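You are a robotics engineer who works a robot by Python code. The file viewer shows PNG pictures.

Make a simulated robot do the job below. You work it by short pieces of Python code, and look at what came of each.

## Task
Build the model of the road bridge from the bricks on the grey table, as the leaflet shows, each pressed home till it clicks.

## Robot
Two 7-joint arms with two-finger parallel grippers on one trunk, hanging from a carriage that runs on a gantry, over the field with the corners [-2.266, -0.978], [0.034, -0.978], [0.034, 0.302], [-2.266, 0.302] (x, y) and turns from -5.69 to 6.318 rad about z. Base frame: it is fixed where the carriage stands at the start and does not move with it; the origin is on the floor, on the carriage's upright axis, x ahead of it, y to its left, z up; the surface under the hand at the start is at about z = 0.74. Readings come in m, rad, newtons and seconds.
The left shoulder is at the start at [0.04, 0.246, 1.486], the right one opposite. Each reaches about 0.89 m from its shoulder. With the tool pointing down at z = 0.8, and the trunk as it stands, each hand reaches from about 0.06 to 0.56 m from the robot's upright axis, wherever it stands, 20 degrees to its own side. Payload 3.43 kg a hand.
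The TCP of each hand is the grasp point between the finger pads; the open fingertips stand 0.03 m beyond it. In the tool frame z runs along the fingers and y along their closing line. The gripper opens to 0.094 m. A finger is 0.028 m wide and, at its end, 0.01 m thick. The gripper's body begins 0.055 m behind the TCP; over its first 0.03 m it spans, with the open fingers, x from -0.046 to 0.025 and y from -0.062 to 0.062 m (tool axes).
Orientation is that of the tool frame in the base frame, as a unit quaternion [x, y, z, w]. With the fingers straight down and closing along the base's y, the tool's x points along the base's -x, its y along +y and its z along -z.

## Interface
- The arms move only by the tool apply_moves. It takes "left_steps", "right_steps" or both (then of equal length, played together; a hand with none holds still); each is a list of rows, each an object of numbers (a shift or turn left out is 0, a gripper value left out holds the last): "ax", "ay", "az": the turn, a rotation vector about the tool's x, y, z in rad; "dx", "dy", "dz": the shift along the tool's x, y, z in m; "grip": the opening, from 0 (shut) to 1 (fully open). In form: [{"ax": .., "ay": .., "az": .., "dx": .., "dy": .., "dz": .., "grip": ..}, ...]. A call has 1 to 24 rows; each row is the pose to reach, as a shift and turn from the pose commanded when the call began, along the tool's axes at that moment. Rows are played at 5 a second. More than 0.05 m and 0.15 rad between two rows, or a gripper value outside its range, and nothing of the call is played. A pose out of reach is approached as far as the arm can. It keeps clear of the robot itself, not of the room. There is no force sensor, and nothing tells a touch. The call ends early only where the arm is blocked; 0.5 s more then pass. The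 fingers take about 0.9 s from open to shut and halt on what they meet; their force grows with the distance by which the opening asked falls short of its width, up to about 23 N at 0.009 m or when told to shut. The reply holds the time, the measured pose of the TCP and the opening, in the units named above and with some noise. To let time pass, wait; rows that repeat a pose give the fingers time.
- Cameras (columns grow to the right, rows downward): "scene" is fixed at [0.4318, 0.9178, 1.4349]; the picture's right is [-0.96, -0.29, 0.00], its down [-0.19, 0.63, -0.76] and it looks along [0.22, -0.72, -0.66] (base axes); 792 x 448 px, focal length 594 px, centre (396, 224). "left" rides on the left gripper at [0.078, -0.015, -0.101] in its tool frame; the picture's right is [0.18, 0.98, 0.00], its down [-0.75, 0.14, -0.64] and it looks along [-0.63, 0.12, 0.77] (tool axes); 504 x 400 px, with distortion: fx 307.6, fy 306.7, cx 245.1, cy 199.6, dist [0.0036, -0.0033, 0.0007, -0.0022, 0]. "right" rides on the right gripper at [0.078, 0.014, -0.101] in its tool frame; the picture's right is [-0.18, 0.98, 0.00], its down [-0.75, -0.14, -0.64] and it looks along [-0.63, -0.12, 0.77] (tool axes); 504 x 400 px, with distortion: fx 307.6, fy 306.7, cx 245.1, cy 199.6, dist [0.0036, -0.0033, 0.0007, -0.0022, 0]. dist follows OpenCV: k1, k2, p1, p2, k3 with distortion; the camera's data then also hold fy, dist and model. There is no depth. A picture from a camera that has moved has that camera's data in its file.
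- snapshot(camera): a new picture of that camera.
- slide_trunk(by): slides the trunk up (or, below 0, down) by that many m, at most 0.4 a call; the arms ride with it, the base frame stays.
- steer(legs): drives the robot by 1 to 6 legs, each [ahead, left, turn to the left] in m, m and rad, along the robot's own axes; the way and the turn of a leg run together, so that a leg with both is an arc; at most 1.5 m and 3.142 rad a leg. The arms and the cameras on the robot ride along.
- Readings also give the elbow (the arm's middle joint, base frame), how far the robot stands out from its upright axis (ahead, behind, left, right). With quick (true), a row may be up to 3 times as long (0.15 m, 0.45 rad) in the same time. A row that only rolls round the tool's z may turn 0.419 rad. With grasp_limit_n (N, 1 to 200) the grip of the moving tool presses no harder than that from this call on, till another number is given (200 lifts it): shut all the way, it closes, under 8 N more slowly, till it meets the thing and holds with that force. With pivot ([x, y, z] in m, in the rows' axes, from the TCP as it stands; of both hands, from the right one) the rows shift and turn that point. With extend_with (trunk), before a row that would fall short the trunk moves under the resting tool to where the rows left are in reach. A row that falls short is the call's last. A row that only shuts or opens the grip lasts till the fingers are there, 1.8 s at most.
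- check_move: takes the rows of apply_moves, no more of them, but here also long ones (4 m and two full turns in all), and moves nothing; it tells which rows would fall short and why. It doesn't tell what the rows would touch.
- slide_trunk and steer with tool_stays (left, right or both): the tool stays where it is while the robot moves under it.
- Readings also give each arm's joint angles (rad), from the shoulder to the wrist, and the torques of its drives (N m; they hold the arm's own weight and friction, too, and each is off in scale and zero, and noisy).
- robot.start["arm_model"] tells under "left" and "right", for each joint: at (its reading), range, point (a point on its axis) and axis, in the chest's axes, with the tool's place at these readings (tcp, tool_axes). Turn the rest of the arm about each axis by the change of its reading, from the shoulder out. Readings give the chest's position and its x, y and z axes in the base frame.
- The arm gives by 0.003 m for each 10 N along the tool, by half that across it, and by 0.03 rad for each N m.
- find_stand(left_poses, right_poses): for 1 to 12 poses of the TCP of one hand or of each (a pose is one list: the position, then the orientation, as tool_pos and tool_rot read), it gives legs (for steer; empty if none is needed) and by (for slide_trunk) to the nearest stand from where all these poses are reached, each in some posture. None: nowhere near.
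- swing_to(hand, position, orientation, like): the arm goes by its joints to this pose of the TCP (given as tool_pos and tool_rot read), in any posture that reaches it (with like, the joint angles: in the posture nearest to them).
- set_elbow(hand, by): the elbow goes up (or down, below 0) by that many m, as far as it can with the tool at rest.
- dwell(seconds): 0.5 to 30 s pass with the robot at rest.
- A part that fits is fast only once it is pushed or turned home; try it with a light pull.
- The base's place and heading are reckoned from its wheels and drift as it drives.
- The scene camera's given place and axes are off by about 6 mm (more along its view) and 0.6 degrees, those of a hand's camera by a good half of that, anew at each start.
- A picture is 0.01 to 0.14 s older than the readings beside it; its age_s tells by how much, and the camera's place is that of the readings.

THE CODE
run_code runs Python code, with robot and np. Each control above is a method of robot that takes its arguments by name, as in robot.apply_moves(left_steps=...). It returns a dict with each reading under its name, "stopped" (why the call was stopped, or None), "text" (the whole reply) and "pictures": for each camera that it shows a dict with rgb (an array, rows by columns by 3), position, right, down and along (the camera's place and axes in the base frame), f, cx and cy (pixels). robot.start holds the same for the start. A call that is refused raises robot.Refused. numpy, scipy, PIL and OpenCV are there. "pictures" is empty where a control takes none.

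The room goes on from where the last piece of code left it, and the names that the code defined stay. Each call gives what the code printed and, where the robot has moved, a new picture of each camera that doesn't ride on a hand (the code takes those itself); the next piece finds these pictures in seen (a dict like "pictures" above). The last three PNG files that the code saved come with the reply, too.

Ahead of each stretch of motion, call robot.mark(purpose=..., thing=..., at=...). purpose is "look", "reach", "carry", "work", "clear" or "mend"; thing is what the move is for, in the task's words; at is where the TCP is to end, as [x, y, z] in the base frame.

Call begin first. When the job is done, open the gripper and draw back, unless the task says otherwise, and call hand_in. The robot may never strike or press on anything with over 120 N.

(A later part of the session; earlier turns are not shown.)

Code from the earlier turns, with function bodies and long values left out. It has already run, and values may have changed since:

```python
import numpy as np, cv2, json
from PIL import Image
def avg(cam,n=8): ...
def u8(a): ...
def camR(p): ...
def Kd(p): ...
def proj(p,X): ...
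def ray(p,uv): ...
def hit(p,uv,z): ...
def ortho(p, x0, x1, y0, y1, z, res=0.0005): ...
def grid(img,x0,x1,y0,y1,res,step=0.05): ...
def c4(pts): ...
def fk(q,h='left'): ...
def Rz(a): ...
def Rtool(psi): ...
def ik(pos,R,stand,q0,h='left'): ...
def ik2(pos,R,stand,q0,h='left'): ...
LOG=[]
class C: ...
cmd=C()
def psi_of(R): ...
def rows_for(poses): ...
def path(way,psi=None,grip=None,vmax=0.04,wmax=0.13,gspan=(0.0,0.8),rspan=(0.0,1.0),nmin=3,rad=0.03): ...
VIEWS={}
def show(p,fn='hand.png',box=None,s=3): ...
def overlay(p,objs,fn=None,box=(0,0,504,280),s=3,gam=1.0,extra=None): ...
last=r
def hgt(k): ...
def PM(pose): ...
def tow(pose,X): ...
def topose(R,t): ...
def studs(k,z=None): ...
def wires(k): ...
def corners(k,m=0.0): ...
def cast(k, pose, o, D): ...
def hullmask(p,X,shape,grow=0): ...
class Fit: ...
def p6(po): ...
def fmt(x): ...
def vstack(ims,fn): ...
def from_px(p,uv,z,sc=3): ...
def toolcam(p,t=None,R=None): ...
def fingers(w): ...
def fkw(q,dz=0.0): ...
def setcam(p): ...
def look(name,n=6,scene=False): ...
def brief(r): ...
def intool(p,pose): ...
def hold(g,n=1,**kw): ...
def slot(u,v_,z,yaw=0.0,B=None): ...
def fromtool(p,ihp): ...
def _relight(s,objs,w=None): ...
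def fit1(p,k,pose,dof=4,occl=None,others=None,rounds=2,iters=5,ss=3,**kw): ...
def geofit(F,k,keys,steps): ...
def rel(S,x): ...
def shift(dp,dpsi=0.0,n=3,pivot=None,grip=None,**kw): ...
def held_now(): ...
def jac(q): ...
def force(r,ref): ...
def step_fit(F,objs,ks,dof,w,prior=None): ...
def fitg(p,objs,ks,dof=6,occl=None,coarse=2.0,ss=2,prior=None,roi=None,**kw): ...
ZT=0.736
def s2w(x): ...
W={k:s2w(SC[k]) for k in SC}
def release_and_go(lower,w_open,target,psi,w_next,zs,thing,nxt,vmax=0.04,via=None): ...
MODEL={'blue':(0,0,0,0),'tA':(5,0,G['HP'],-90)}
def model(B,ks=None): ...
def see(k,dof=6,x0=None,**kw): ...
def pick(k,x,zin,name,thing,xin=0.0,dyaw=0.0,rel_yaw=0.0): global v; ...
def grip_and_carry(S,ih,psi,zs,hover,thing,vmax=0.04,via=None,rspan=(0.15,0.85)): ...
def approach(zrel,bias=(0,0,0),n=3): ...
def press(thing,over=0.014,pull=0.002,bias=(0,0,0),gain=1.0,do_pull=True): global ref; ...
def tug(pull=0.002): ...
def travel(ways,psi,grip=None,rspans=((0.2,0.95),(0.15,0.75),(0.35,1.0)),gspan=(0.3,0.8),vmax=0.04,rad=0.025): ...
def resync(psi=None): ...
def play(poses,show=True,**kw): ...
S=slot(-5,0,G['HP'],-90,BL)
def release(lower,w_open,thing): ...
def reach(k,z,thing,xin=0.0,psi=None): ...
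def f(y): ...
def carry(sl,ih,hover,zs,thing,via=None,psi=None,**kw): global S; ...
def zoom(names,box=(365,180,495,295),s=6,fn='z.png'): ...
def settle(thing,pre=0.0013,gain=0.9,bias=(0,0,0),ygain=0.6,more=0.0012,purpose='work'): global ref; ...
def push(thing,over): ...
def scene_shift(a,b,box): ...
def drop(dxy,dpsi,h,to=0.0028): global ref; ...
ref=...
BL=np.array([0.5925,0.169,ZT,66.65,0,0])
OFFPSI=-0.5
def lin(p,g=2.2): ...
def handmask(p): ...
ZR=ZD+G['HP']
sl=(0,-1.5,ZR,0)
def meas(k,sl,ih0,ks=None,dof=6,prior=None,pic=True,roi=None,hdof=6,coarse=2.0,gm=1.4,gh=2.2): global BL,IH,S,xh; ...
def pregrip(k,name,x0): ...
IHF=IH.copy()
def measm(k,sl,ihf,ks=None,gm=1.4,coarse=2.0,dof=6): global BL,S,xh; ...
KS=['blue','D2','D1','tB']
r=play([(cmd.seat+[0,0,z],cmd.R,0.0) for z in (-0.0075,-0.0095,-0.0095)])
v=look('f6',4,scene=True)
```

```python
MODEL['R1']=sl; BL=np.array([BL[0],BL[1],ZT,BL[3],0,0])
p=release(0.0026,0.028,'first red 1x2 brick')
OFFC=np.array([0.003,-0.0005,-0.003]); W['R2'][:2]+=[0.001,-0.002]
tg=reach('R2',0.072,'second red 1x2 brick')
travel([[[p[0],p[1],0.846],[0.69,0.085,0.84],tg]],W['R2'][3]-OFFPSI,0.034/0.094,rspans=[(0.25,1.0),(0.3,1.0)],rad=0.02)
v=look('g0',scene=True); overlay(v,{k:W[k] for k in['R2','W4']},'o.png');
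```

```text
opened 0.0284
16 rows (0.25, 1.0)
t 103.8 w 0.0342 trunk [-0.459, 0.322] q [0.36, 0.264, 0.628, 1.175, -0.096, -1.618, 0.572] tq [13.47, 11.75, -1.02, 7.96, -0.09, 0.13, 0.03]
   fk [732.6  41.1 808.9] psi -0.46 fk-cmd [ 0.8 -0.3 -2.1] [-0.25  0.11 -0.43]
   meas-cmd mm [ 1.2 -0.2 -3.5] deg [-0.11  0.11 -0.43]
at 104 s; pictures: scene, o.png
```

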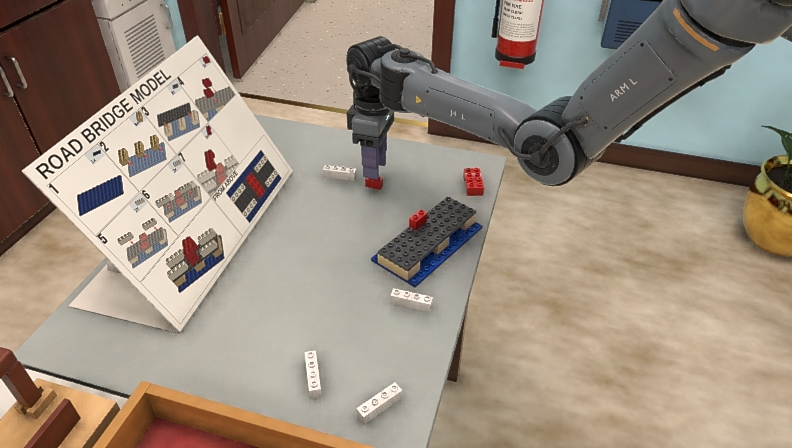

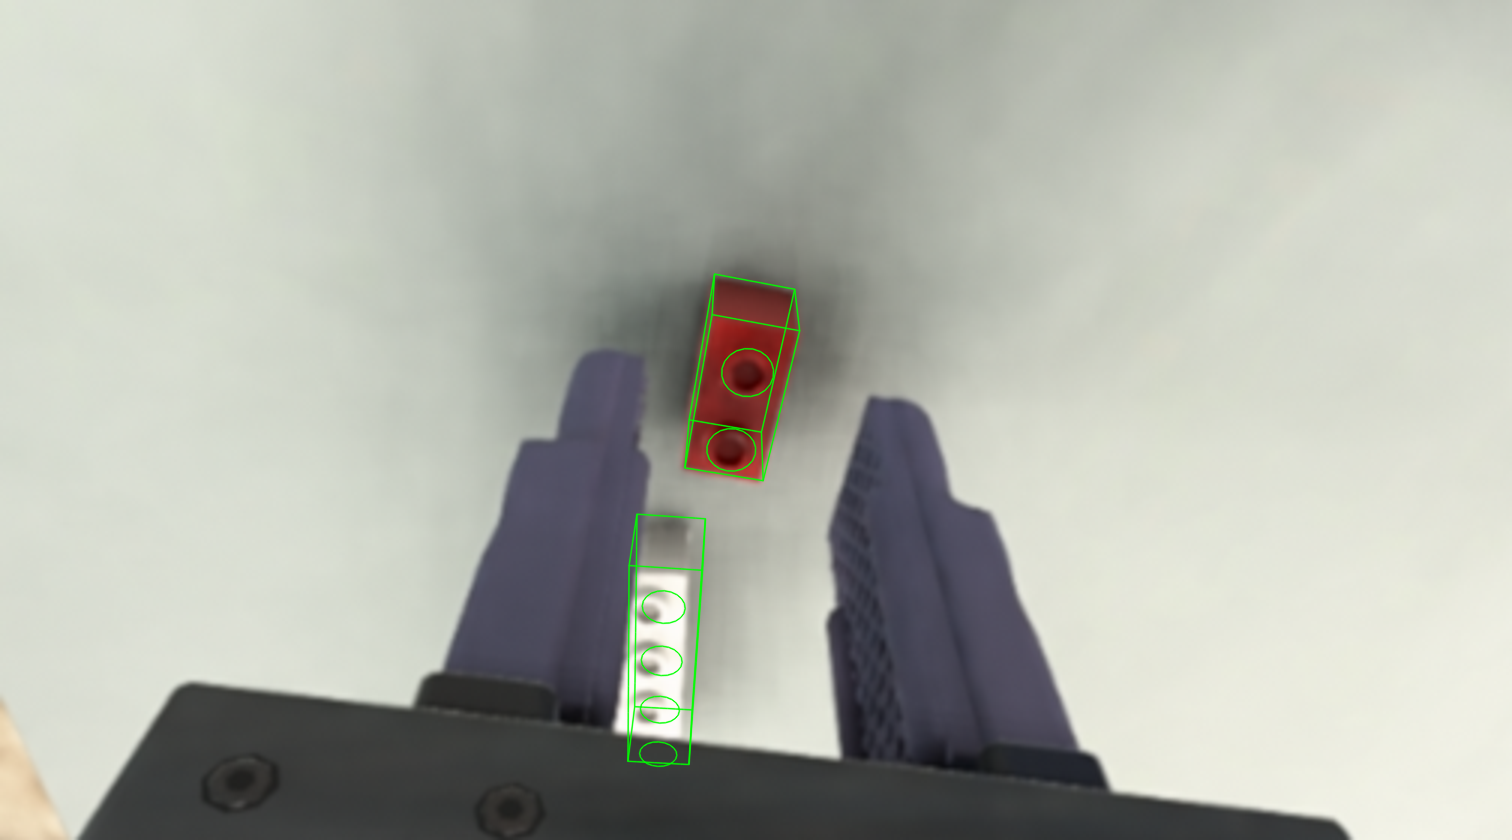

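```python
def see(k,dof=4,x0=None,g=2.2,**kw):
    o,F=fitg(lin(v,g),{k:W[k] if x0 is None else x0},k,dof=dof,ss=3,**kw); x=o[k]; print(k,fmt(x),'sd',fmt(F.sd),'rms %.1f mx %.2f'%(F.rms,F.mx),'in hand',fmt(intool(v,x))); return x,F
x,F=see('R2',coarse=2.5); vstack([F.pic(6,gam=0.45)],'fit.png')
```

```text
R2 [734.61 40.47 737.25 mm | -1.61 0.00 0.00] sd [0.22 0.05 0.38 mm | 0.14 0.00 0.00] rms 3.0 mx 0.02 in hand [2.20 -0.28 -71.60 mm | -1.15 0.25 -0.11]
at 104 s; pictures: fit.png
```

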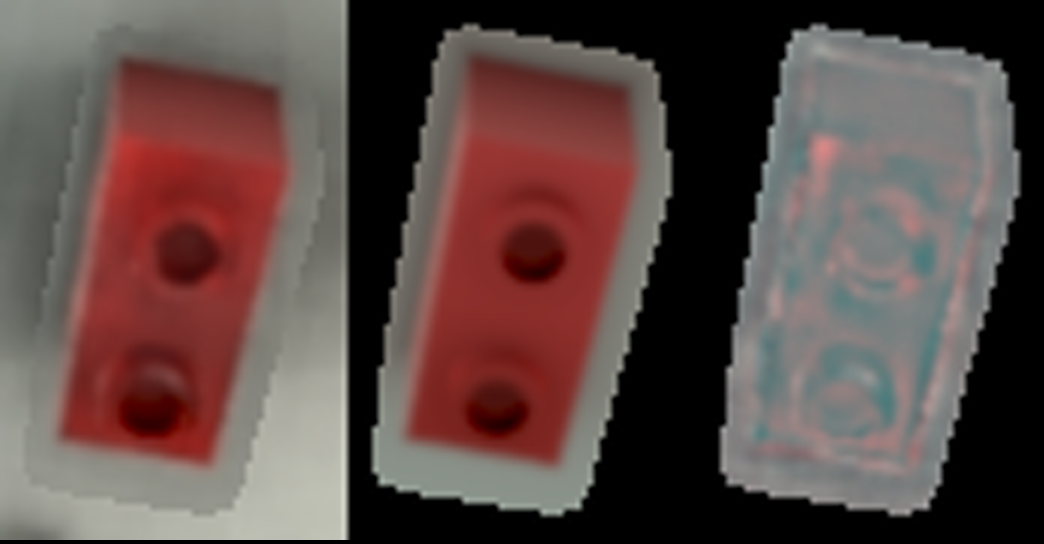

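```python
pick('R2',x,-0.0405,'g1','second red 1x2 brick'); hold(0.0,show=False); print('gripped',last['left_width'])
sl=(0,1.5,ZR,0); ih1=np.array([0.0,0.0002,-0.041,0.2]); OFFC=np.array([0.0012,-0.0005,-0.0036]); BL[:2]=[0.5925,0.1685]
carry(sl,ih1,0.0085,0.847,'second red 1x2 brick',rspans=[(0.12,0.75),(0.1,0.65)])
v=look('g2',scene=True); overlay(v,{**model(BL,['D1','D2','R1']),'R2#':fromtool(v,ih1)},'o.png',gam=0.8);
```

```text
gripped 0.0143
20 rows (0.12, 0.75)
t 109.9 w 0.0143 trunk [-0.459, 0.322] q [-0.192, -0.033, 0.62, 1.943, 0.407, -1.78, 1.304] tq [3.95, 5.99, 0.19, 8.73, 0.0, 0.08, 0.07]
   fk [572.7 180.2 818.9] psi 66.47 fk-cmd [ 3.3  1.8 -2.2] [-0.01 -0.27 -0.62]
   meas-cmd mm [ 3.   1.3 -1.8] deg [ 0.    0.   -0.66]
at 110 s; pictures: scene, o.png
```

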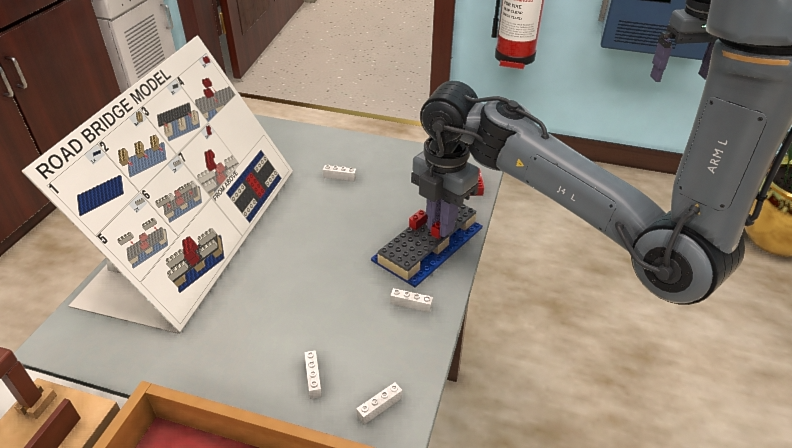

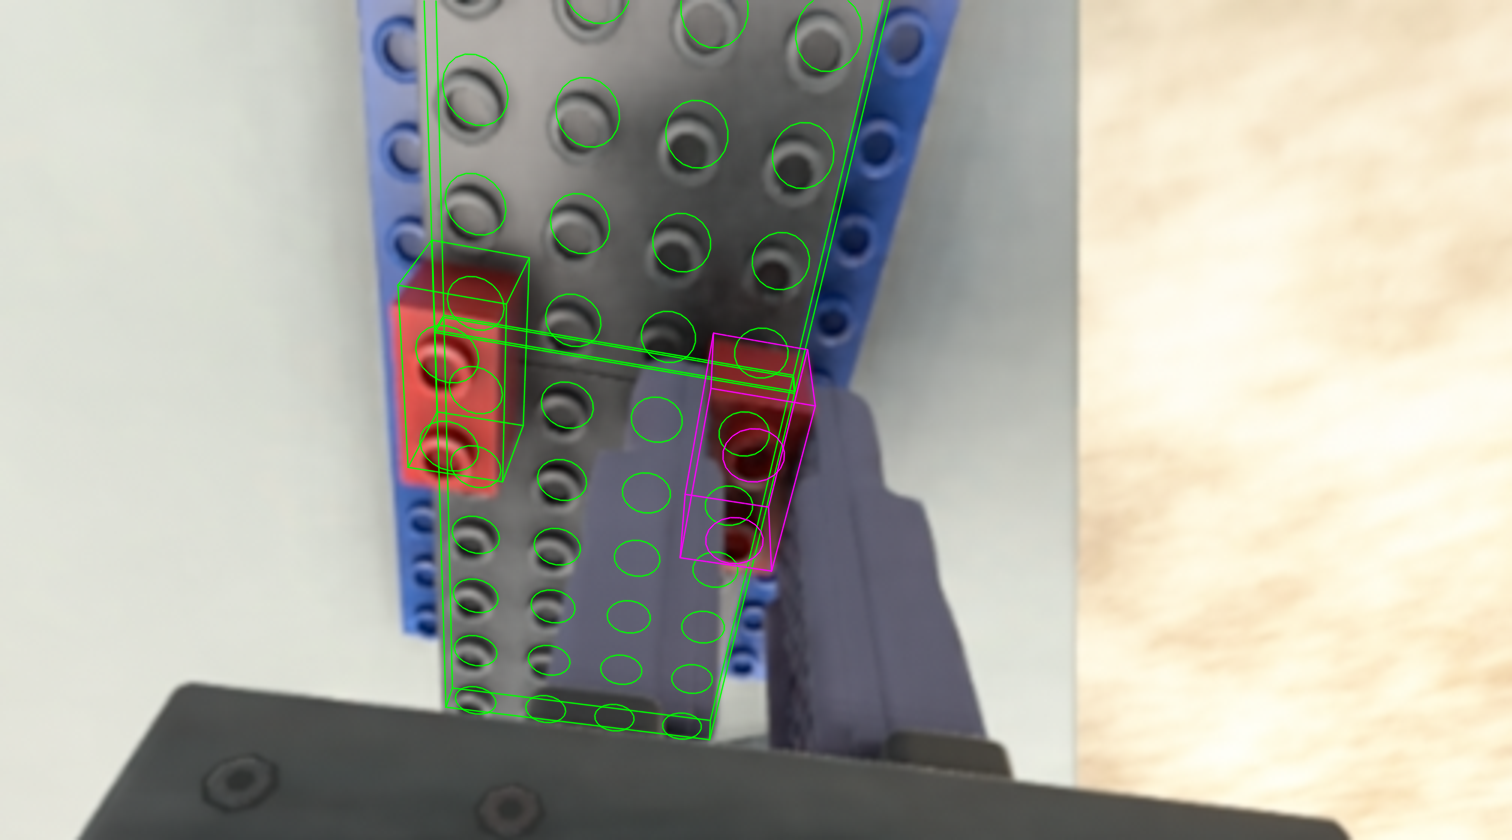

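```python
ih1=pregrip('R2','g1',x); KS=['blue','D2','D1','tB','R1']
meas('R2',sl,[ih1[0],0.0002,ih1[2],0.1,-0.25,0.2],ks=KS,hdof=4,coarse=2.5);
```

```text
before closing [735.04 40.46 736.34 mm | -1.65 0.00 0.00] in hand [1.28 0.40 -41.14 mm | 0.16 0.14 0.08] rms 3.0
plate [594.41 170.14 737.01 mm | 66.83 -0.43 -0.17] rms 5.5 mx 0.01
held in hand [1.29 0.43 -40.99 mm | 0.78 -0.25 0.19] sd [0.06 0.19 0.30 mm | 0.26 0.00 0.00] rms 2.0 mx 0.01
slot in hand [-0.56 0.48 -50.07 mm | 0.36 -0.08 0.43]
held rel. slot [1.78 -0.07 9.10 mm | 0.42 -0.18 -0.23]
at 110 s; pictures: fit.png
```

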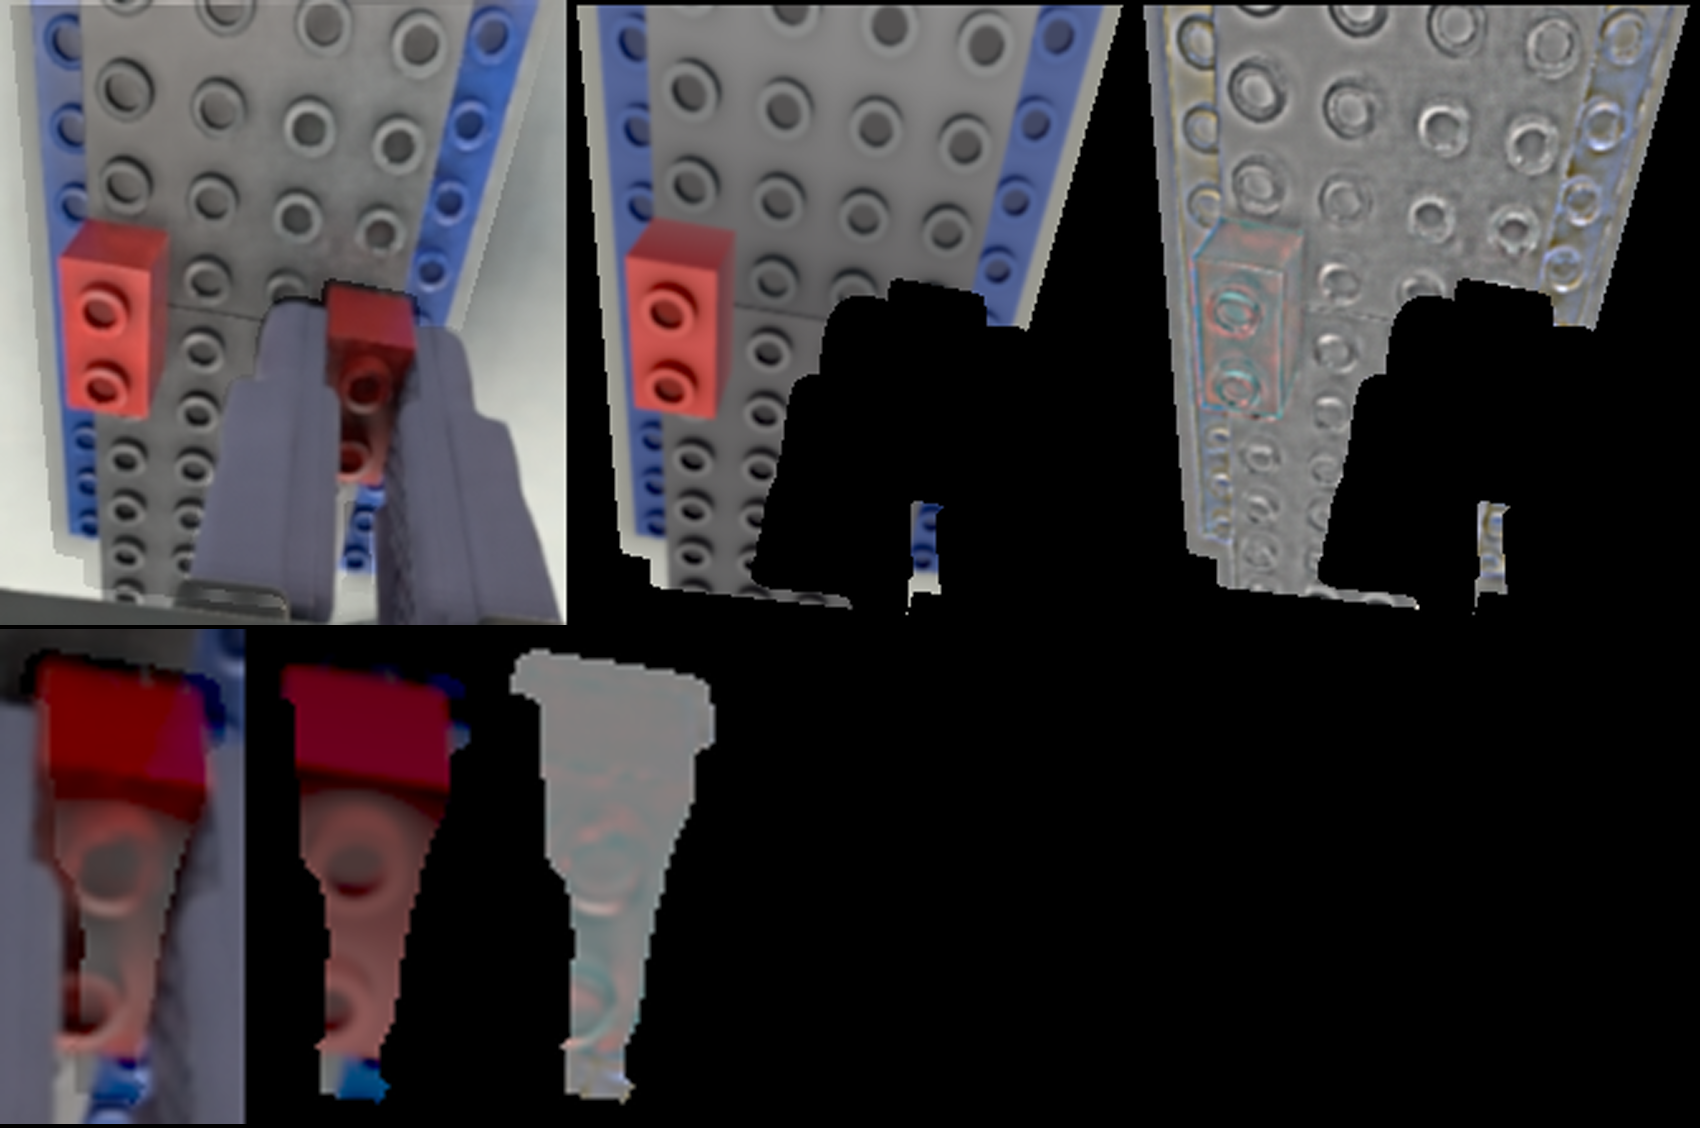

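```python
IHF=np.array([0.00129,0.00033,-0.0411,0.25,-0.2,0.4]); xh=fromtool(v,IHF); print(fmt(rel(S,xh))); approach(0.0062,(0.0002,0,0),n=3); v=look('g3',4)
```

```text
[1.79 -0.17 8.98 mm | -0.11 -0.12 -0.03]
t 110.6 w 0.0143 trunk [-0.459, 0.322] q [-0.19, -0.033, 0.613, 1.936, 0.408, -1.775, 1.309] tq [3.8, 6.25, 0.36, 8.92, 0.06, 0.05, 0.07]
   fk [571.8 177.4 816.7] psi 66.45 fk-cmd [ 3.2  0.4 -1.6] [-0.   -0.19 -0.75]
   meas-cmd mm [ 4.2  0.  -2.5] deg [ 0.06 -0.1  -0.86]
at 111 s; pictures: scene
```

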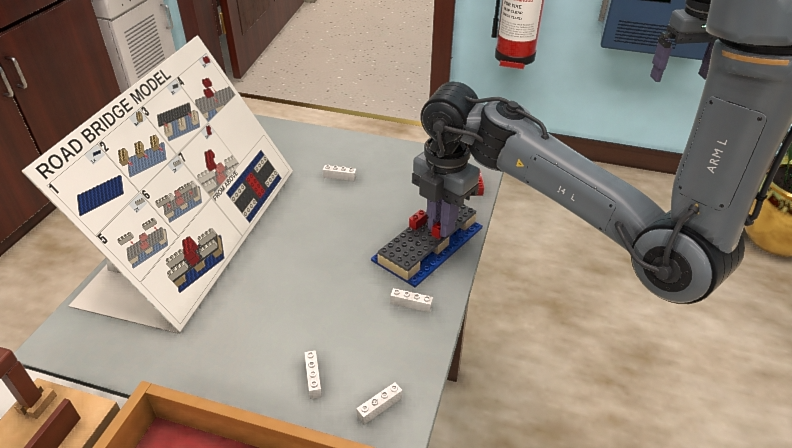

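```python
measm('R2',sl,IHF,KS);
```

```text
plate [593.98 169.78 737.02 mm | 66.86 -0.46 -0.13] rms 5.3 mx 0.01
slot in hand [1.82 0.96 -47.80 mm | 0.41 -0.12 0.44]
held rel. slot [-0.59 -0.64 6.69 mm | -0.16 -0.08 -0.04]
at 111 s; pictures: none, as the robot has not moved
```

```python
robot.mark(purpose='work',thing='second red 1x2 brick',at=[float(c) for c in S[:3]+[0,0,0.041]])
drop([0.0004,0.00045],0.1,0.0065,to=0.0024); v=look('g4',4)
```

```text
t 111.4 w 0.0143 trunk [-0.459, 0.322] q [-0.194, -0.04, 0.613, 1.932, 0.412, -1.766, 1.311] tq [4.4, 5.98, 0.12, 7.69, -0.03, 0.28, 0.06]
   fk [569.4 178.6 812.7] psi 66.88 fk-cmd [ 1.   1.1 -1.5] [ 0.05 -0.05 -0.41]
   meas-cmd mm [ 1.4  0.9 -2.6] deg [ 0.06 -0.1  -0.39]
force [ 2.5 -2.2 -4.6]
at 111 s; pictures: scene
```

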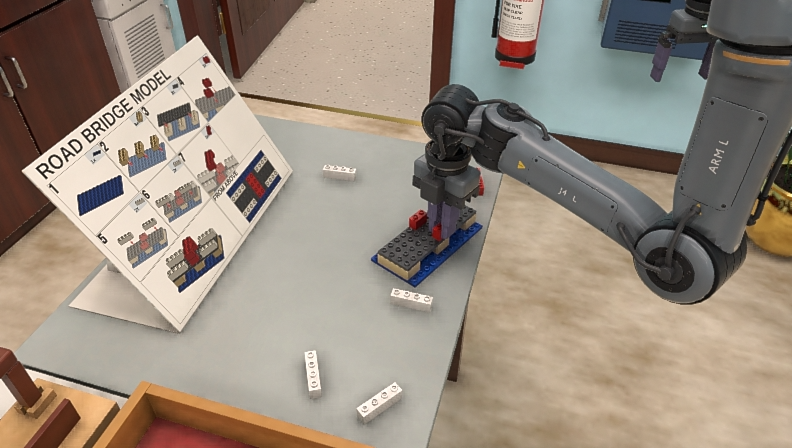

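```python
measm('R2',sl,IHF,KS);
```

```text
plate [593.04 170.02 736.28 mm | 66.77 -0.43 -0.02] rms 5.3 mx 0.01
slot in hand [1.62 -1.02 -44.55 mm | -0.11 -0.17 0.45]
held rel. slot [-0.36 1.34 3.45 mm | 0.36 -0.03 -0.05]
at 111 s; pictures: none, as the robot has not moved
```

```python
meas('R2',sl,IHF,KS,hdof=4,pic=False)
Image.fromarray(np.hstack([cv2.resize(u8(255*(np.clip(VIEWS[n]['rgb'][90:210,200:300],0,255)/255)**0.7),None,fx=8,fy=8,interpolation=cv2.INTER_CUBIC) for n in ['g3','g4']])).save('z.png')
for c,R_,r in LOG[-12:]:
    P,Rf=fkw(r['left_joint angles']); print(r['time_s'],r['left_joint angles'],((P-c)*1000).round(1),((np.array(r['left_tool_pos'])-c)*1000).round(1))
```

```text
plate [593.04 170.02 736.28 mm | 66.77 -0.43 -0.02] rms 5.3 mx 0.02
held in hand [1.01 0.35 -40.67 mm | 0.92 -0.20 0.40] sd [0.06 0.21 0.35 mm | 0.27 0.00 0.00] rms 1.6 mx 0.02
slot in hand [1.62 -1.02 -44.55 mm | -0.12 -0.17 0.45]
held rel. slot [-0.64 1.36 3.88 mm | 1.03 -0.04 -0.05]
95.7 [-0.077, 0.045, 0.639, 1.798, 0.396, -1.777, 1.293] [ 1.8 -0.1 -3.1] [ 2.6  0.2 -2.6]
96.8 [-0.077, 0.042, 0.639, 1.791, 0.396, -1.768, 1.293] [ 1.6  0.5 -2.3] [ 1.9 -0.1 -1.8]
97.8 [-0.073, 0.038, 0.642, 1.778, 0.398, -1.758, 1.288] [1.5 0.2 0.3] [2.9 0.8 1.5]
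98.5 [-0.07, 0.035, 0.644, 1.777, 0.398, -1.758, 1.285] [ 1.  -0.8  5. ] [3.1 0.9 6.3]
99.5 [-0.073, 0.038, 0.639, 1.785, 0.4, -1.763, 1.29] [ 0.9 -1.3 -2.6] [ 2.1 -2.1 -1. ]
100.3 [-0.072, 0.037, 0.644, 1.777, 0.4, -1.754, 1.285] [ 2.2  0.4 -2.7] [ 3.3 -0.6 -2.3]
103.8 [0.36, 0.264, 0.628, 1.175, -0.096, -1.618, 0.572] [ 0.8 -0.3 -2.1] [ 1.2 -0.2 -3.5]
104.9 [0.367, 0.278, 0.613, 1.068, -0.098, -1.522, 0.559] [-0.3 -0.9 -2.4] [ 0.4 -1.5 -2.7]
105.6 [0.367, 0.279, 0.613, 1.068, -0.098, -1.522, 0.559] [ 0.3 -0.5 -2.1] [ 0.8 -1.4 -2.5]
109.9 [-0.192, -0.033, 0.62, 1.943, 0.407, -1.78, 1.304] [ 3.3  1.8 -2.2] [ 3.   1.3 -1.8]
110.6 [-0.19, -0.033, 0.613, 1.936, 0.408, -1.775, 1.309] [ 3.2  0.4 -1.6] [ 4.2  0.  -2.5]
111.4 [-0.194, -0.04, 0.613, 1.932, 0.412, -1.766, 1.311] [ 1.   1.1 -1.5] [ 1.4  0.9 -2.6]
at 111 s; pictures: z.png
```

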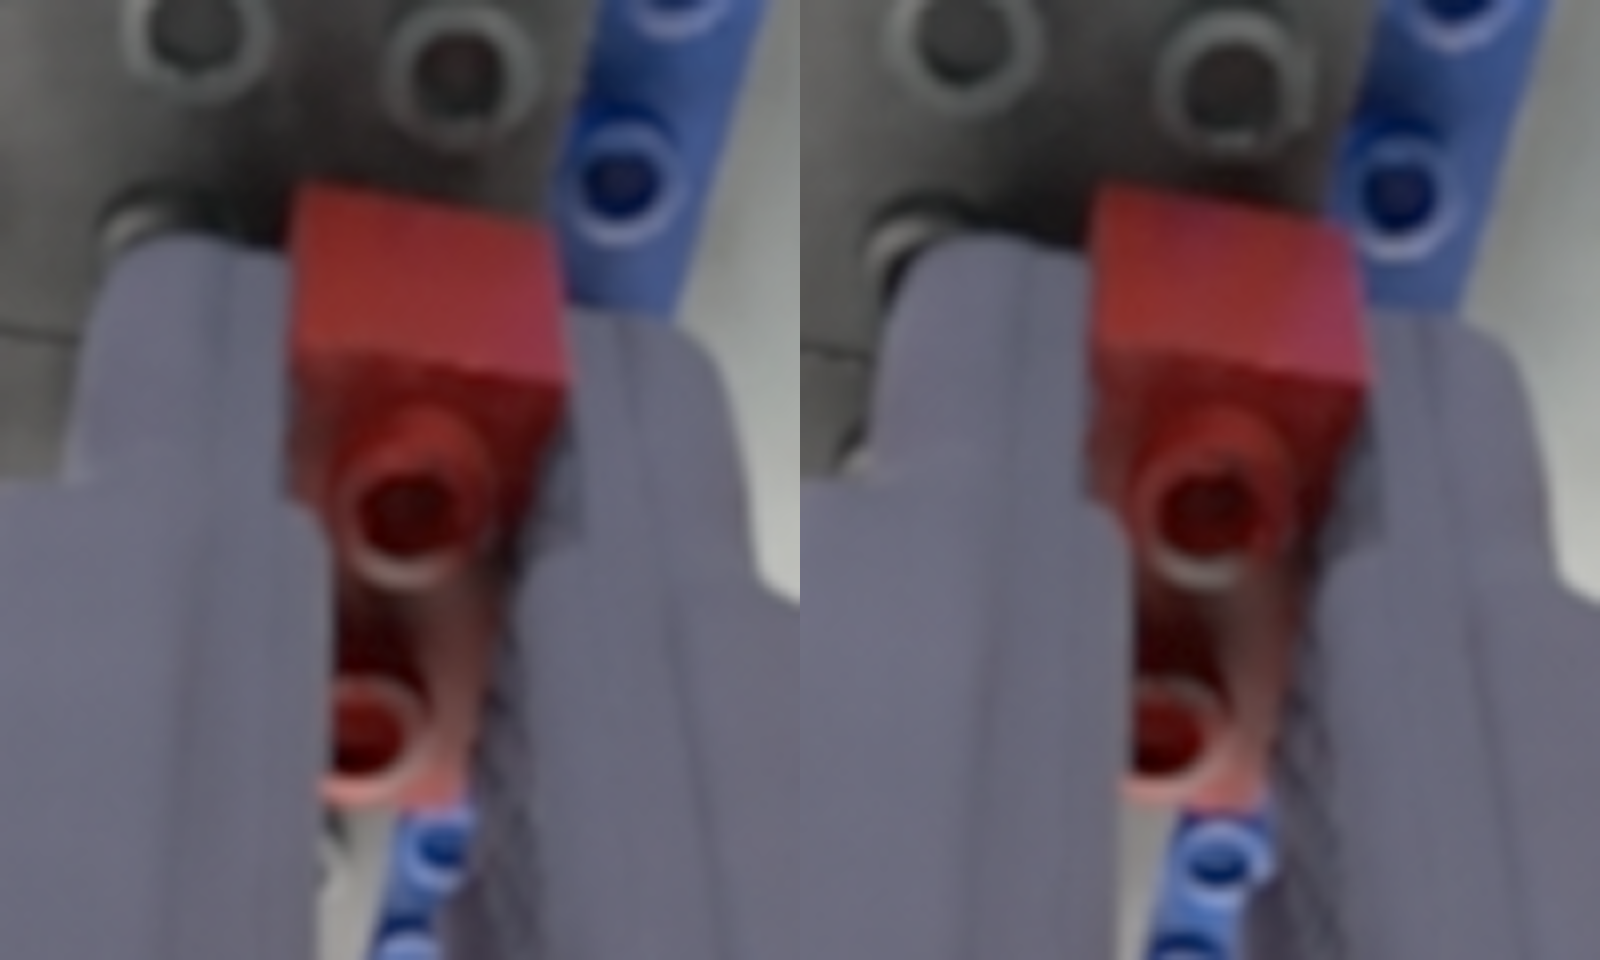

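```python
IHF[0]=0.00105; IHF[2]=-0.0407
def hop(dxy,dpsi=0.0,up=0.0036,down=0.0):
    p=cmd.p.copy(); d=Rz(S[3])@np.r_[dxy,0]; R=Rz(dpsi)@cmd.R; cmd.seat=cmd.seat+d
    r=play([(p+[0,0,up],cmd.R,cmd.g),(p+d+[0,0,up],R,cmd.g),(p+d+[0,0,up*0.45],R,cmd.g),(p+d-[0,0,down],R,cmd.g)]); print('force',force(r,ref))
robot.mark(purpose='mend',thing='second red 1x2 brick',at=[float(c) for c in S[:3]+[0,0,0.041]])
hop([0.0004,-0.0008],-0.15); v=look('g5',4)
```

```text
t 112.4 w 0.0143 trunk [-0.459, 0.322] q [-0.188, -0.037, 0.614, 1.927, 0.412, -1.766, 1.311] tq [3.63, 6.4, -0.03, 7.24, 0.04, 0.18, 0.12]
   fk [571.4 177.2 813.1] psi 66.93 fk-cmd [ 2.1 -0.4 -1.1] [-0.04 -0.1  -0.22]
   meas-cmd mm [ 2.8  0.4 -2.2] deg [ 0.06 -0.1  -0.24]
force [ 2.8 -1.3 -5.5]
at 112 s; pictures: scene
```

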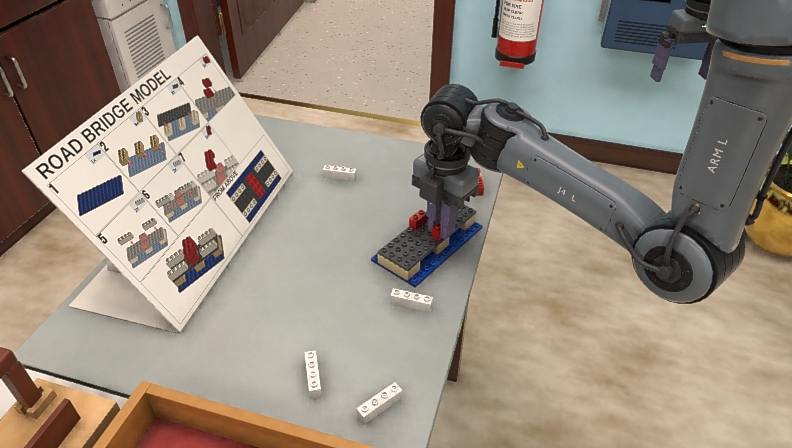

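```python
measm('R2',sl,IHF,KS);
```

```text
plate [593.57 169.28 736.70 mm | 66.80 -0.51 -0.07] rms 5.5 mx 0.01
slot in hand [1.71 0.76 -44.52 mm | -0.13 -0.15 0.45]
held rel. slot [-0.69 -0.44 3.81 mm | 0.38 -0.05 -0.05]
at 112 s; pictures: none, as the robot has not moved
```

```python
cmd.seat=cmd.seat+Rz(S[3])@[0.0006,0.0004,0]; push('second red 1x2 brick',0.003); v=look('g6',4)
```

```text
t 113.4 w 0.0143 trunk [-0.459, 0.322] q [-0.195, -0.038, 0.611, 1.93, 0.414, -1.761, 1.312] tq [0.16, 4.33, 0.32, 4.22, 0.14, 0.38, 0.08]
   fk [570.3 178.8 812.2] psi 66.93 fk-cmd [1.2 0.5 3.4] [ 0.13 -0.29 -0.22]
   meas-cmd mm [ 2.8 -0.2  3.1] deg [ 0.13 -0.19 -0.24]
force [  1.7   1.3 -13.5]
at 113 s; pictures: scene
```

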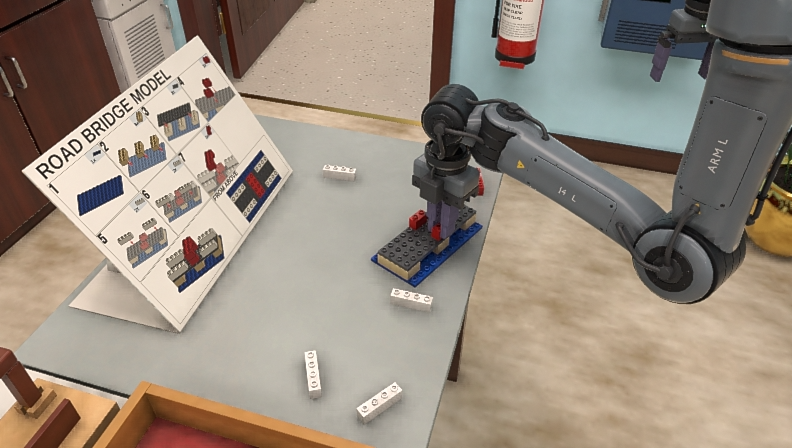

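```python
meas('R2',sl,IHF,KS,hdof=4,pic=False);
```

```text
plate [592.50 170.89 735.83 mm | 66.84 -0.43 -0.01] rms 5.6 mx 0.01
held in hand [1.11 0.44 -40.81 mm | 0.90 -0.20 0.40] sd [0.06 0.20 0.33 mm | 0.27 0.00 0.00] rms 1.8 mx 0.01
slot in hand [1.52 0.79 -44.44 mm | -0.09 0.04 0.62]
held rel. slot [-0.44 -0.34 3.62 mm | 0.98 -0.24 -0.23]
at 113 s; pictures: none, as the robot has not moved
```

```python
IHF[0]=0.0008; IHF[2]=-0.0405
s=cmd.seat+Rz(S[3])@[0.0002,-0.0001,0]; R=Rz(-0.2)@cmd.R; cmd.seat=s
r=play([(s+[0,0,z],R,0.0) for z in (0.002,0.0058,0.0058,0.0042,0.0024)]); print(force(r,ref)); v=look('g7',4)
```

```text
t 114.7 w 0.0143 trunk [-0.459, 0.322] q [-0.188, -0.04, 0.621, 1.929, 0.408, -1.77, 1.295] tq [3.02, 6.03, -0.32, 8.24, 0.04, 0.1, 0.1]
   fk [571.  179.  813.4] psi 66.20 fk-cmd [ 1.7  0.6 -0.8] [-0.05  0.11 -0.74]
   meas-cmd mm [ 2.6  0.1 -1. ] deg [-0.03  0.25 -0.71]
[-0.2 -0.1 -2. ]
at 115 s; pictures: scene
```

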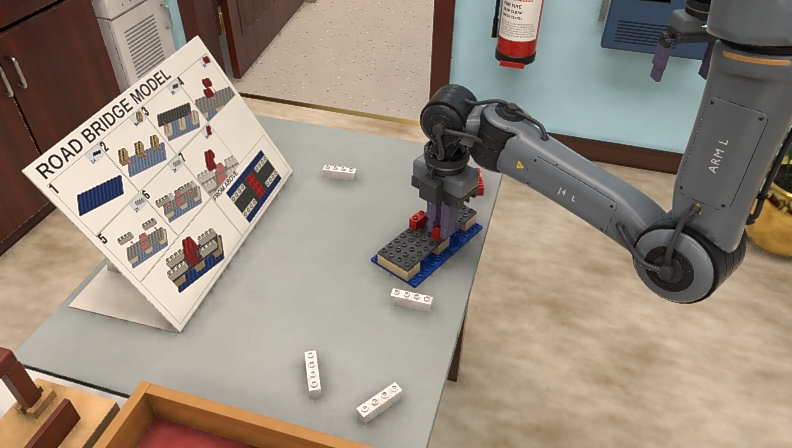

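```python
measm('R2',sl,IHF,KS);
```

```text
plate [592.97 170.82 736.86 mm | 66.42 -0.41 -0.11] rms 5.2 mx 0.01
slot in hand [1.54 0.68 -44.62 mm | 0.21 -0.35 0.24]
held rel. slot [-0.76 -0.37 4.12 mm | 0.04 0.15 0.16]
at 115 s; pictures: none, as the robot has not moved
```

```python
hop([0.0007,0.0003],0.0,up=0.0032,down=0.0003); v=look('g8',4)
```

```text
t 115.7 w 0.0143 trunk [-0.459, 0.322] q [-0.187, -0.04, 0.625, 1.927, 0.41, -1.77, 1.292] tq [3.04, 5.81, 0.37, 7.78, -0.04, 0.14, 0.03]
   fk [571.7 180.3 813. ] psi 66.38 fk-cmd [ 2.4  1.1 -0.9] [-0.04  0.15 -0.57]
   meas-cmd mm [ 3.8 -0.5 -1. ] deg [-0.03  0.25 -0.71]
force [ 0.6  0.1 -3.4]
at 116 s; pictures: scene
```

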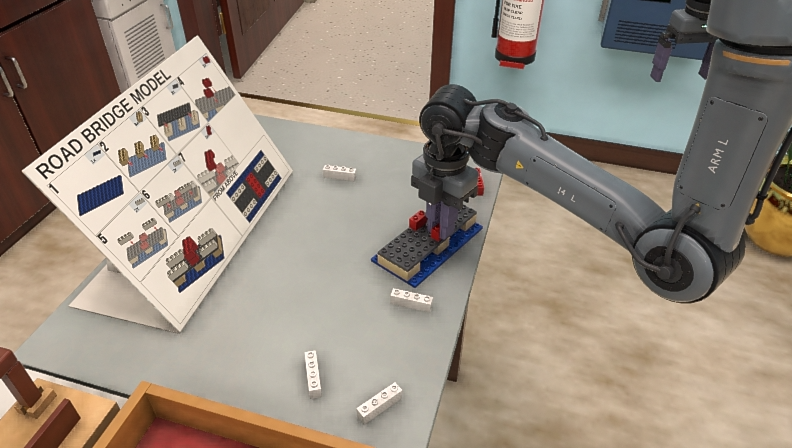

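```python
measm('R2',sl,IHF,KS);
```

```text
plate [592.82 171.75 736.61 mm | 66.62 -0.45 -0.07] rms 5.6 mx 0.02
slot in hand [0.84 1.31 -44.52 mm | 0.24 -0.36 0.28]
held rel. slot [-0.06 -1.01 4.02 mm | 0.01 0.16 0.12]
at 116 s; pictures: none, as the robot has not moved
```

```python
hop([-0.00005,0.0007],0.0,up=0.0034,down=0.0); v=look('g9',4)
```

```text
t 116.8 w 0.0143 trunk [-0.459, 0.322] q [-0.188, -0.042, 0.621, 1.927, 0.41, -1.768, 1.293] tq [4.59, 6.74, -0.61, 8.08, 0.06, 0.02, 0.1]
   fk [570.3 179.  812.2] psi 66.23 fk-cmd [ 1.6 -0.5 -1.7] [-0.07  0.2  -0.71]
   meas-cmd mm [ 3.1  1.8 -2.3] deg [ 0.06  0.32 -0.71]
force [ 2.4 -2.5 -3.2]
at 117 s; pictures: scene
```

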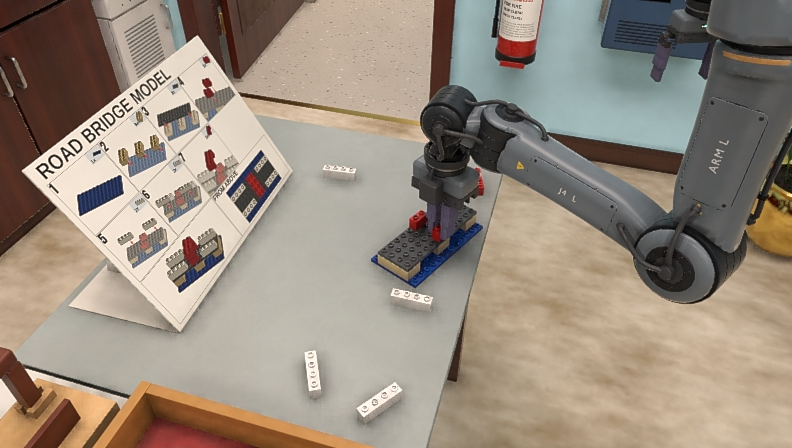

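```python
measm('R2',sl,IHF,KS);
Q=np.array([r['left_joint angles'] for c,R_,r in LOG if 'left_joint angles' in r])
for j in range(7):
    u=np.unique(Q[:,j]); st=np.arange(0.0011,0.004,0.0000005); sc=np.abs(np.exp(2j*np.pi*u[None]/st[:,None]).mean(1)); print(j+1,st[sc.argmax()].round(6),sc.max().round(2))
```

```text
plate [592.18 169.73 736.54 mm | 66.51 -0.47 -0.02] rms 5.4 mx 0.01
slot in hand [0.60 0.26 -43.75 mm | 0.28 -0.37 0.28]
held rel. slot [0.18 0.05 3.25 mm | -0.03 0.17 0.12]
1 0.001746 0.47
2 0.002342 0.48
3 0.002342 0.55
4 0.002342 0.54
5 0.002342 0.56
6 0.001746 0.58
7 0.002342 0.59
at 117 s; pictures: none, as the robot has not moved
```

```python
push('second red 1x2 brick',0.009); tug(0.0008); v=look('g10',4,scene=True)
```

```text
t 118.0 w 0.0143 trunk [-0.459, 0.322] q [-0.187, -0.047, 0.623, 1.918, 0.412, -1.756, 1.29] tq [1.73, 2.59, -0.18, 1.08, -0.08, 1.3, 0.0]
   fk [569.9 179.2 808.2] psi 66.38 fk-cmd [ 1.3 -0.2  5.4] [-0.08  0.18 -0.57]
   meas-cmd mm [2.2 1.3 5.7] deg [-0.03  0.25 -0.71]
force [  7.3  -4.6 -25.8]
t 119.1 w 0.0143 trunk [-0.459, 0.322] q [-0.188, -0.045, 0.623, 1.922, 0.414, -1.761, 1.29] tq [4.51, 7.18, -0.14, 9.23, -0.05, -0.03, 0.09]
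   fk [570.1 179.8 809.8] psi 66.45 fk-cmd [ 1.5  0.3 -2.8] [-0.08  0.19 -0.49]
   meas-cmd mm [ 1.5 -0.5 -3.9] deg [ 0.06  0.32 -0.71]
force [ 1.2 -1.   0.6]
at 119 s; pictures: scene
```

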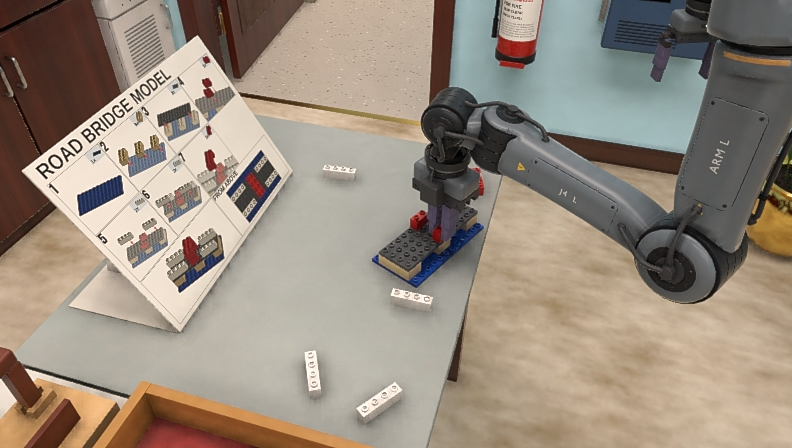

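```python
BL[2]+=0.001; meas('R2',sl,IHF,KS,hdof=4,pic=False); print(scene_shift('g2','g10',(402,274,428,290)),scene_shift('g2','g10',(468,220,490,238)),scene_shift('g2','g10',(366,252,382,268)))
```

```text
plate [591.81 170.75 737.45 mm | 66.75 -0.28 0.47] rms 5.3 mx 0.01
held in hand [0.77 0.32 -40.20 mm | 1.05 -0.21 0.40] sd [0.06 0.23 0.36 mm | 0.26 0.00 0.00] rms 1.6 mx 0.02
slot in hand [0.62 0.26 -40.23 mm | 0.30 0.17 0.30]
held rel. slot [0.15 0.06 0.03 mm | 0.75 -0.38 0.10]
[-2.09  0.67  0.  ] [-1.1   1.19 -0.  ] [-1.87  0.61  0.  ]
at 119 s; pictures: none, as the robot has not moved
```

```python
MODEL['R2']=sl; BL=np.array([BL[0],BL[1],ZT,BL[3],0,0])
p=release(0.0016,0.028,'second red 1x2 brick')
OFFC=np.array([0.001,-0.001,-0.003]); W['W4'][:2]+=[0.0015,-0.003]
tg=reach('W4',0.072,'first white 1x4 brick')
travel([[[p[0],p[1],0.848],[0.68,0.11,0.846],tg]],W['W4'][3]-OFFPSI,0.034/0.094,rspans=[(0.3,1.0),(0.4,1.0)],rad=0.02)
v=look('h0',scene=True); overlay(v,{k:W[k] for k in['W4']},'o.png');
```

```text
opened 0.0276
16 rows (0.3, 1.0)
t 123.7 w 0.0339 trunk [-0.459, 0.322] q [0.606, 0.463, 0.548, 0.696, -0.091, -1.44, 0.646] tq [16.02, 13.07, -1.04, 8.18, 0.08, 0.1, 0.12]
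   fk [807.6  31.9 809.7] psi 5.68 fk-cmd [-0.3 -1.7 -1.3] [ 0.25 -0.12 -0.49]
   meas-cmd mm [ 0.4 -3.3 -0.6] deg [ 0.23 -0.1  -0.55]
at 124 s; pictures: scene, o.png
```

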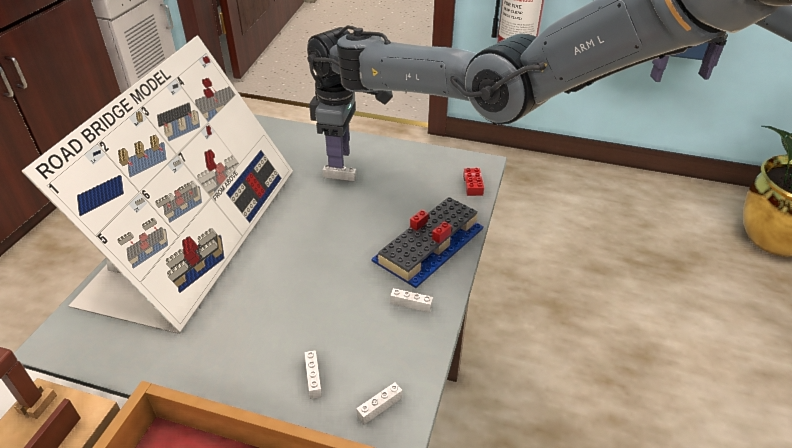

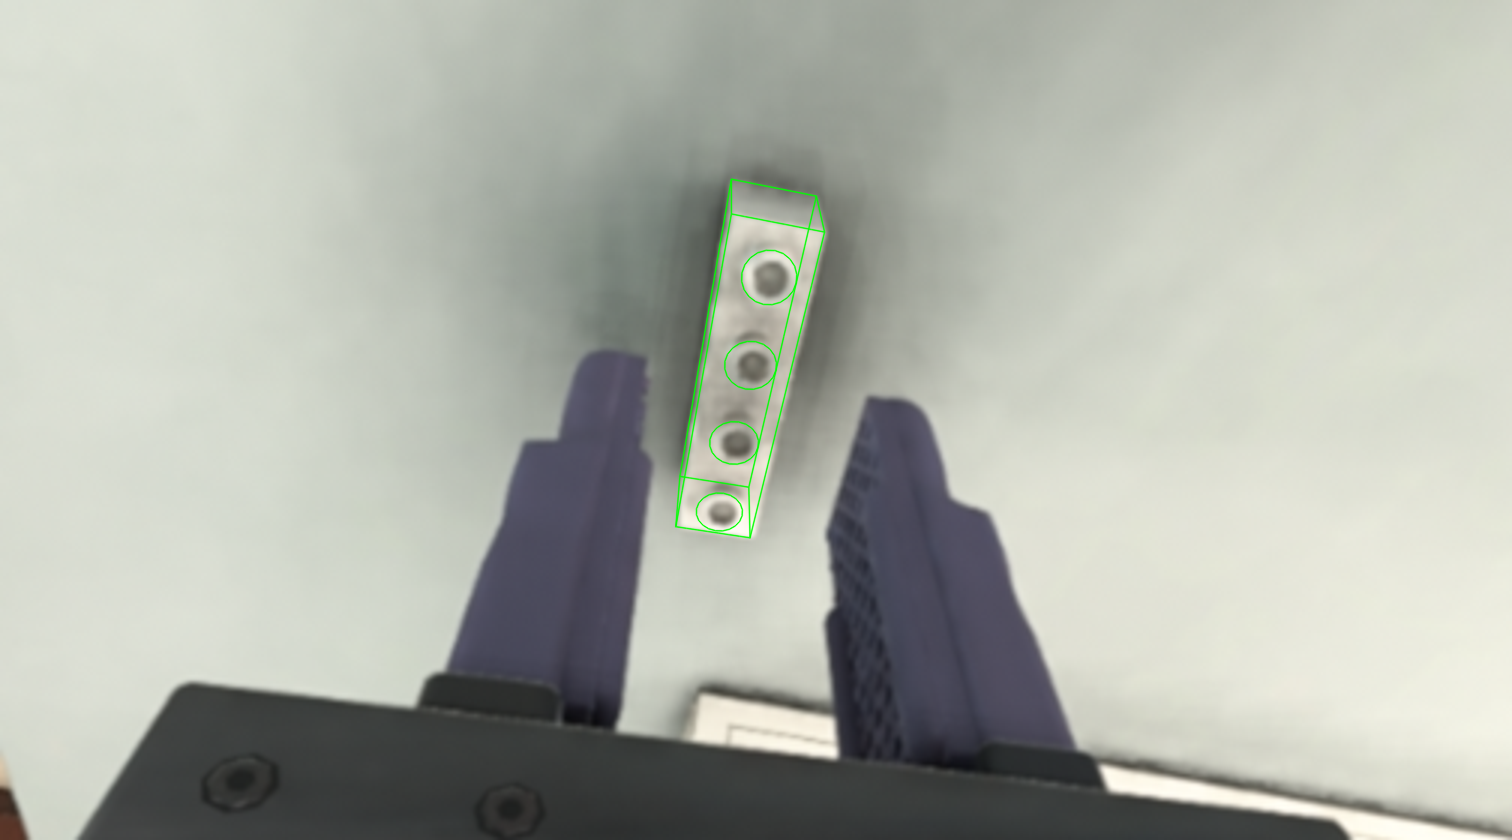

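```python
x,F=see('W4',coarse=2.0); x3,_=see('W4',dof=3,x0=[x[0],x[1],ZT+0.0004,x[3]]); vstack([F.pic(4,gam=0.6)],'fit.png')
```

```text
W4 [808.65 33.00 736.44 mm | 6.08 0.00 0.00] sd [0.07 0.03 0.14 mm | 0.04 0.00 0.00] rms 8.6 mx 0.01 in hand [0.99 0.68 -73.29 mm | 0.41 -0.24 0.14]
W4 [808.67 33.01 736.40 mm | 6.08 0.00 0.00] sd [0.03 0.02 0.00 mm | 0.04 0.00 0.00] rms 8.6 mx 0.01 in hand [1.01 0.69 -73.33 mm | 0.40 -0.24 0.14]
at 124 s; pictures: fit.png
```

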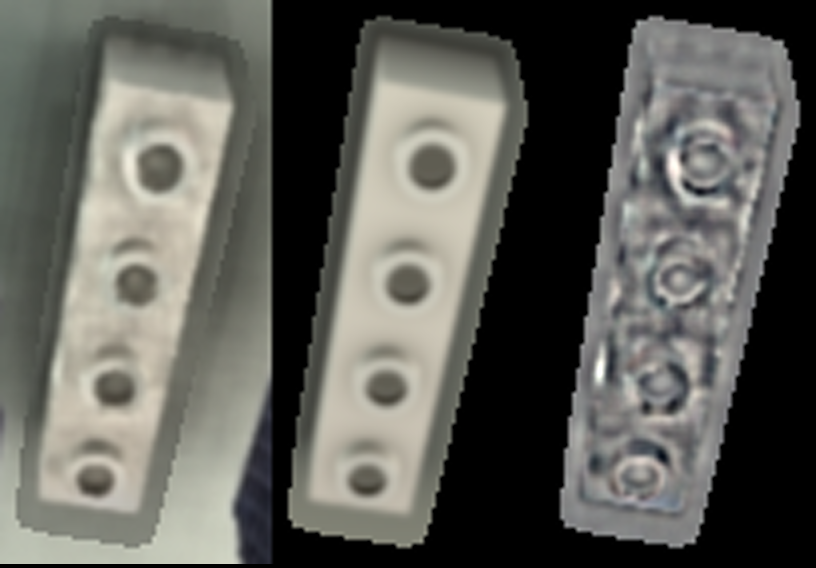

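```python
pick('W4',x,-0.0405,'h1','first white 1x4 brick'); hold(0.0,show=False); print('gripped',last['left_width'])
sl=(-4,-1.5,ZR,0); ih1=np.array([0.0003,0.0003,-0.041,0.25]); OFFC=np.array([0.0016,0.0,-0.0027]); BL[:2]=[0.592,0.1704]
carry(sl,ih1,0.0085,0.838,'first white 1x4 brick',rspans=[(0.12,0.75),(0.1,0.65)])
v=look('h2',scene=True); overlay(v,{**model(BL,['D2','R1','R2']),'W4#':fromtool(v,ih1)},'o.png',gam=0.8);
```

```text
gripped 0.0147
18 rows (0.12, 0.75)
t 129.5 w 0.0147 trunk [-0.459, 0.322] q [-0.065, 0.075, 0.447, 1.792, 0.456, -1.789, 1.429] tq [6.64, 6.47, -0.23, 8.53, 0.02, 0.12, 0.11]
   fk [588.1 102.3 818.5] psi 66.50 fk-cmd [ 0.8  0.5 -1.7] [ 0.07  0.06 -0.5 ]
   meas-cmd mm [ 1.5  0.5 -1.7] deg [-0.06  0.1  -0.51]
at 130 s; pictures: scene, o.png
```

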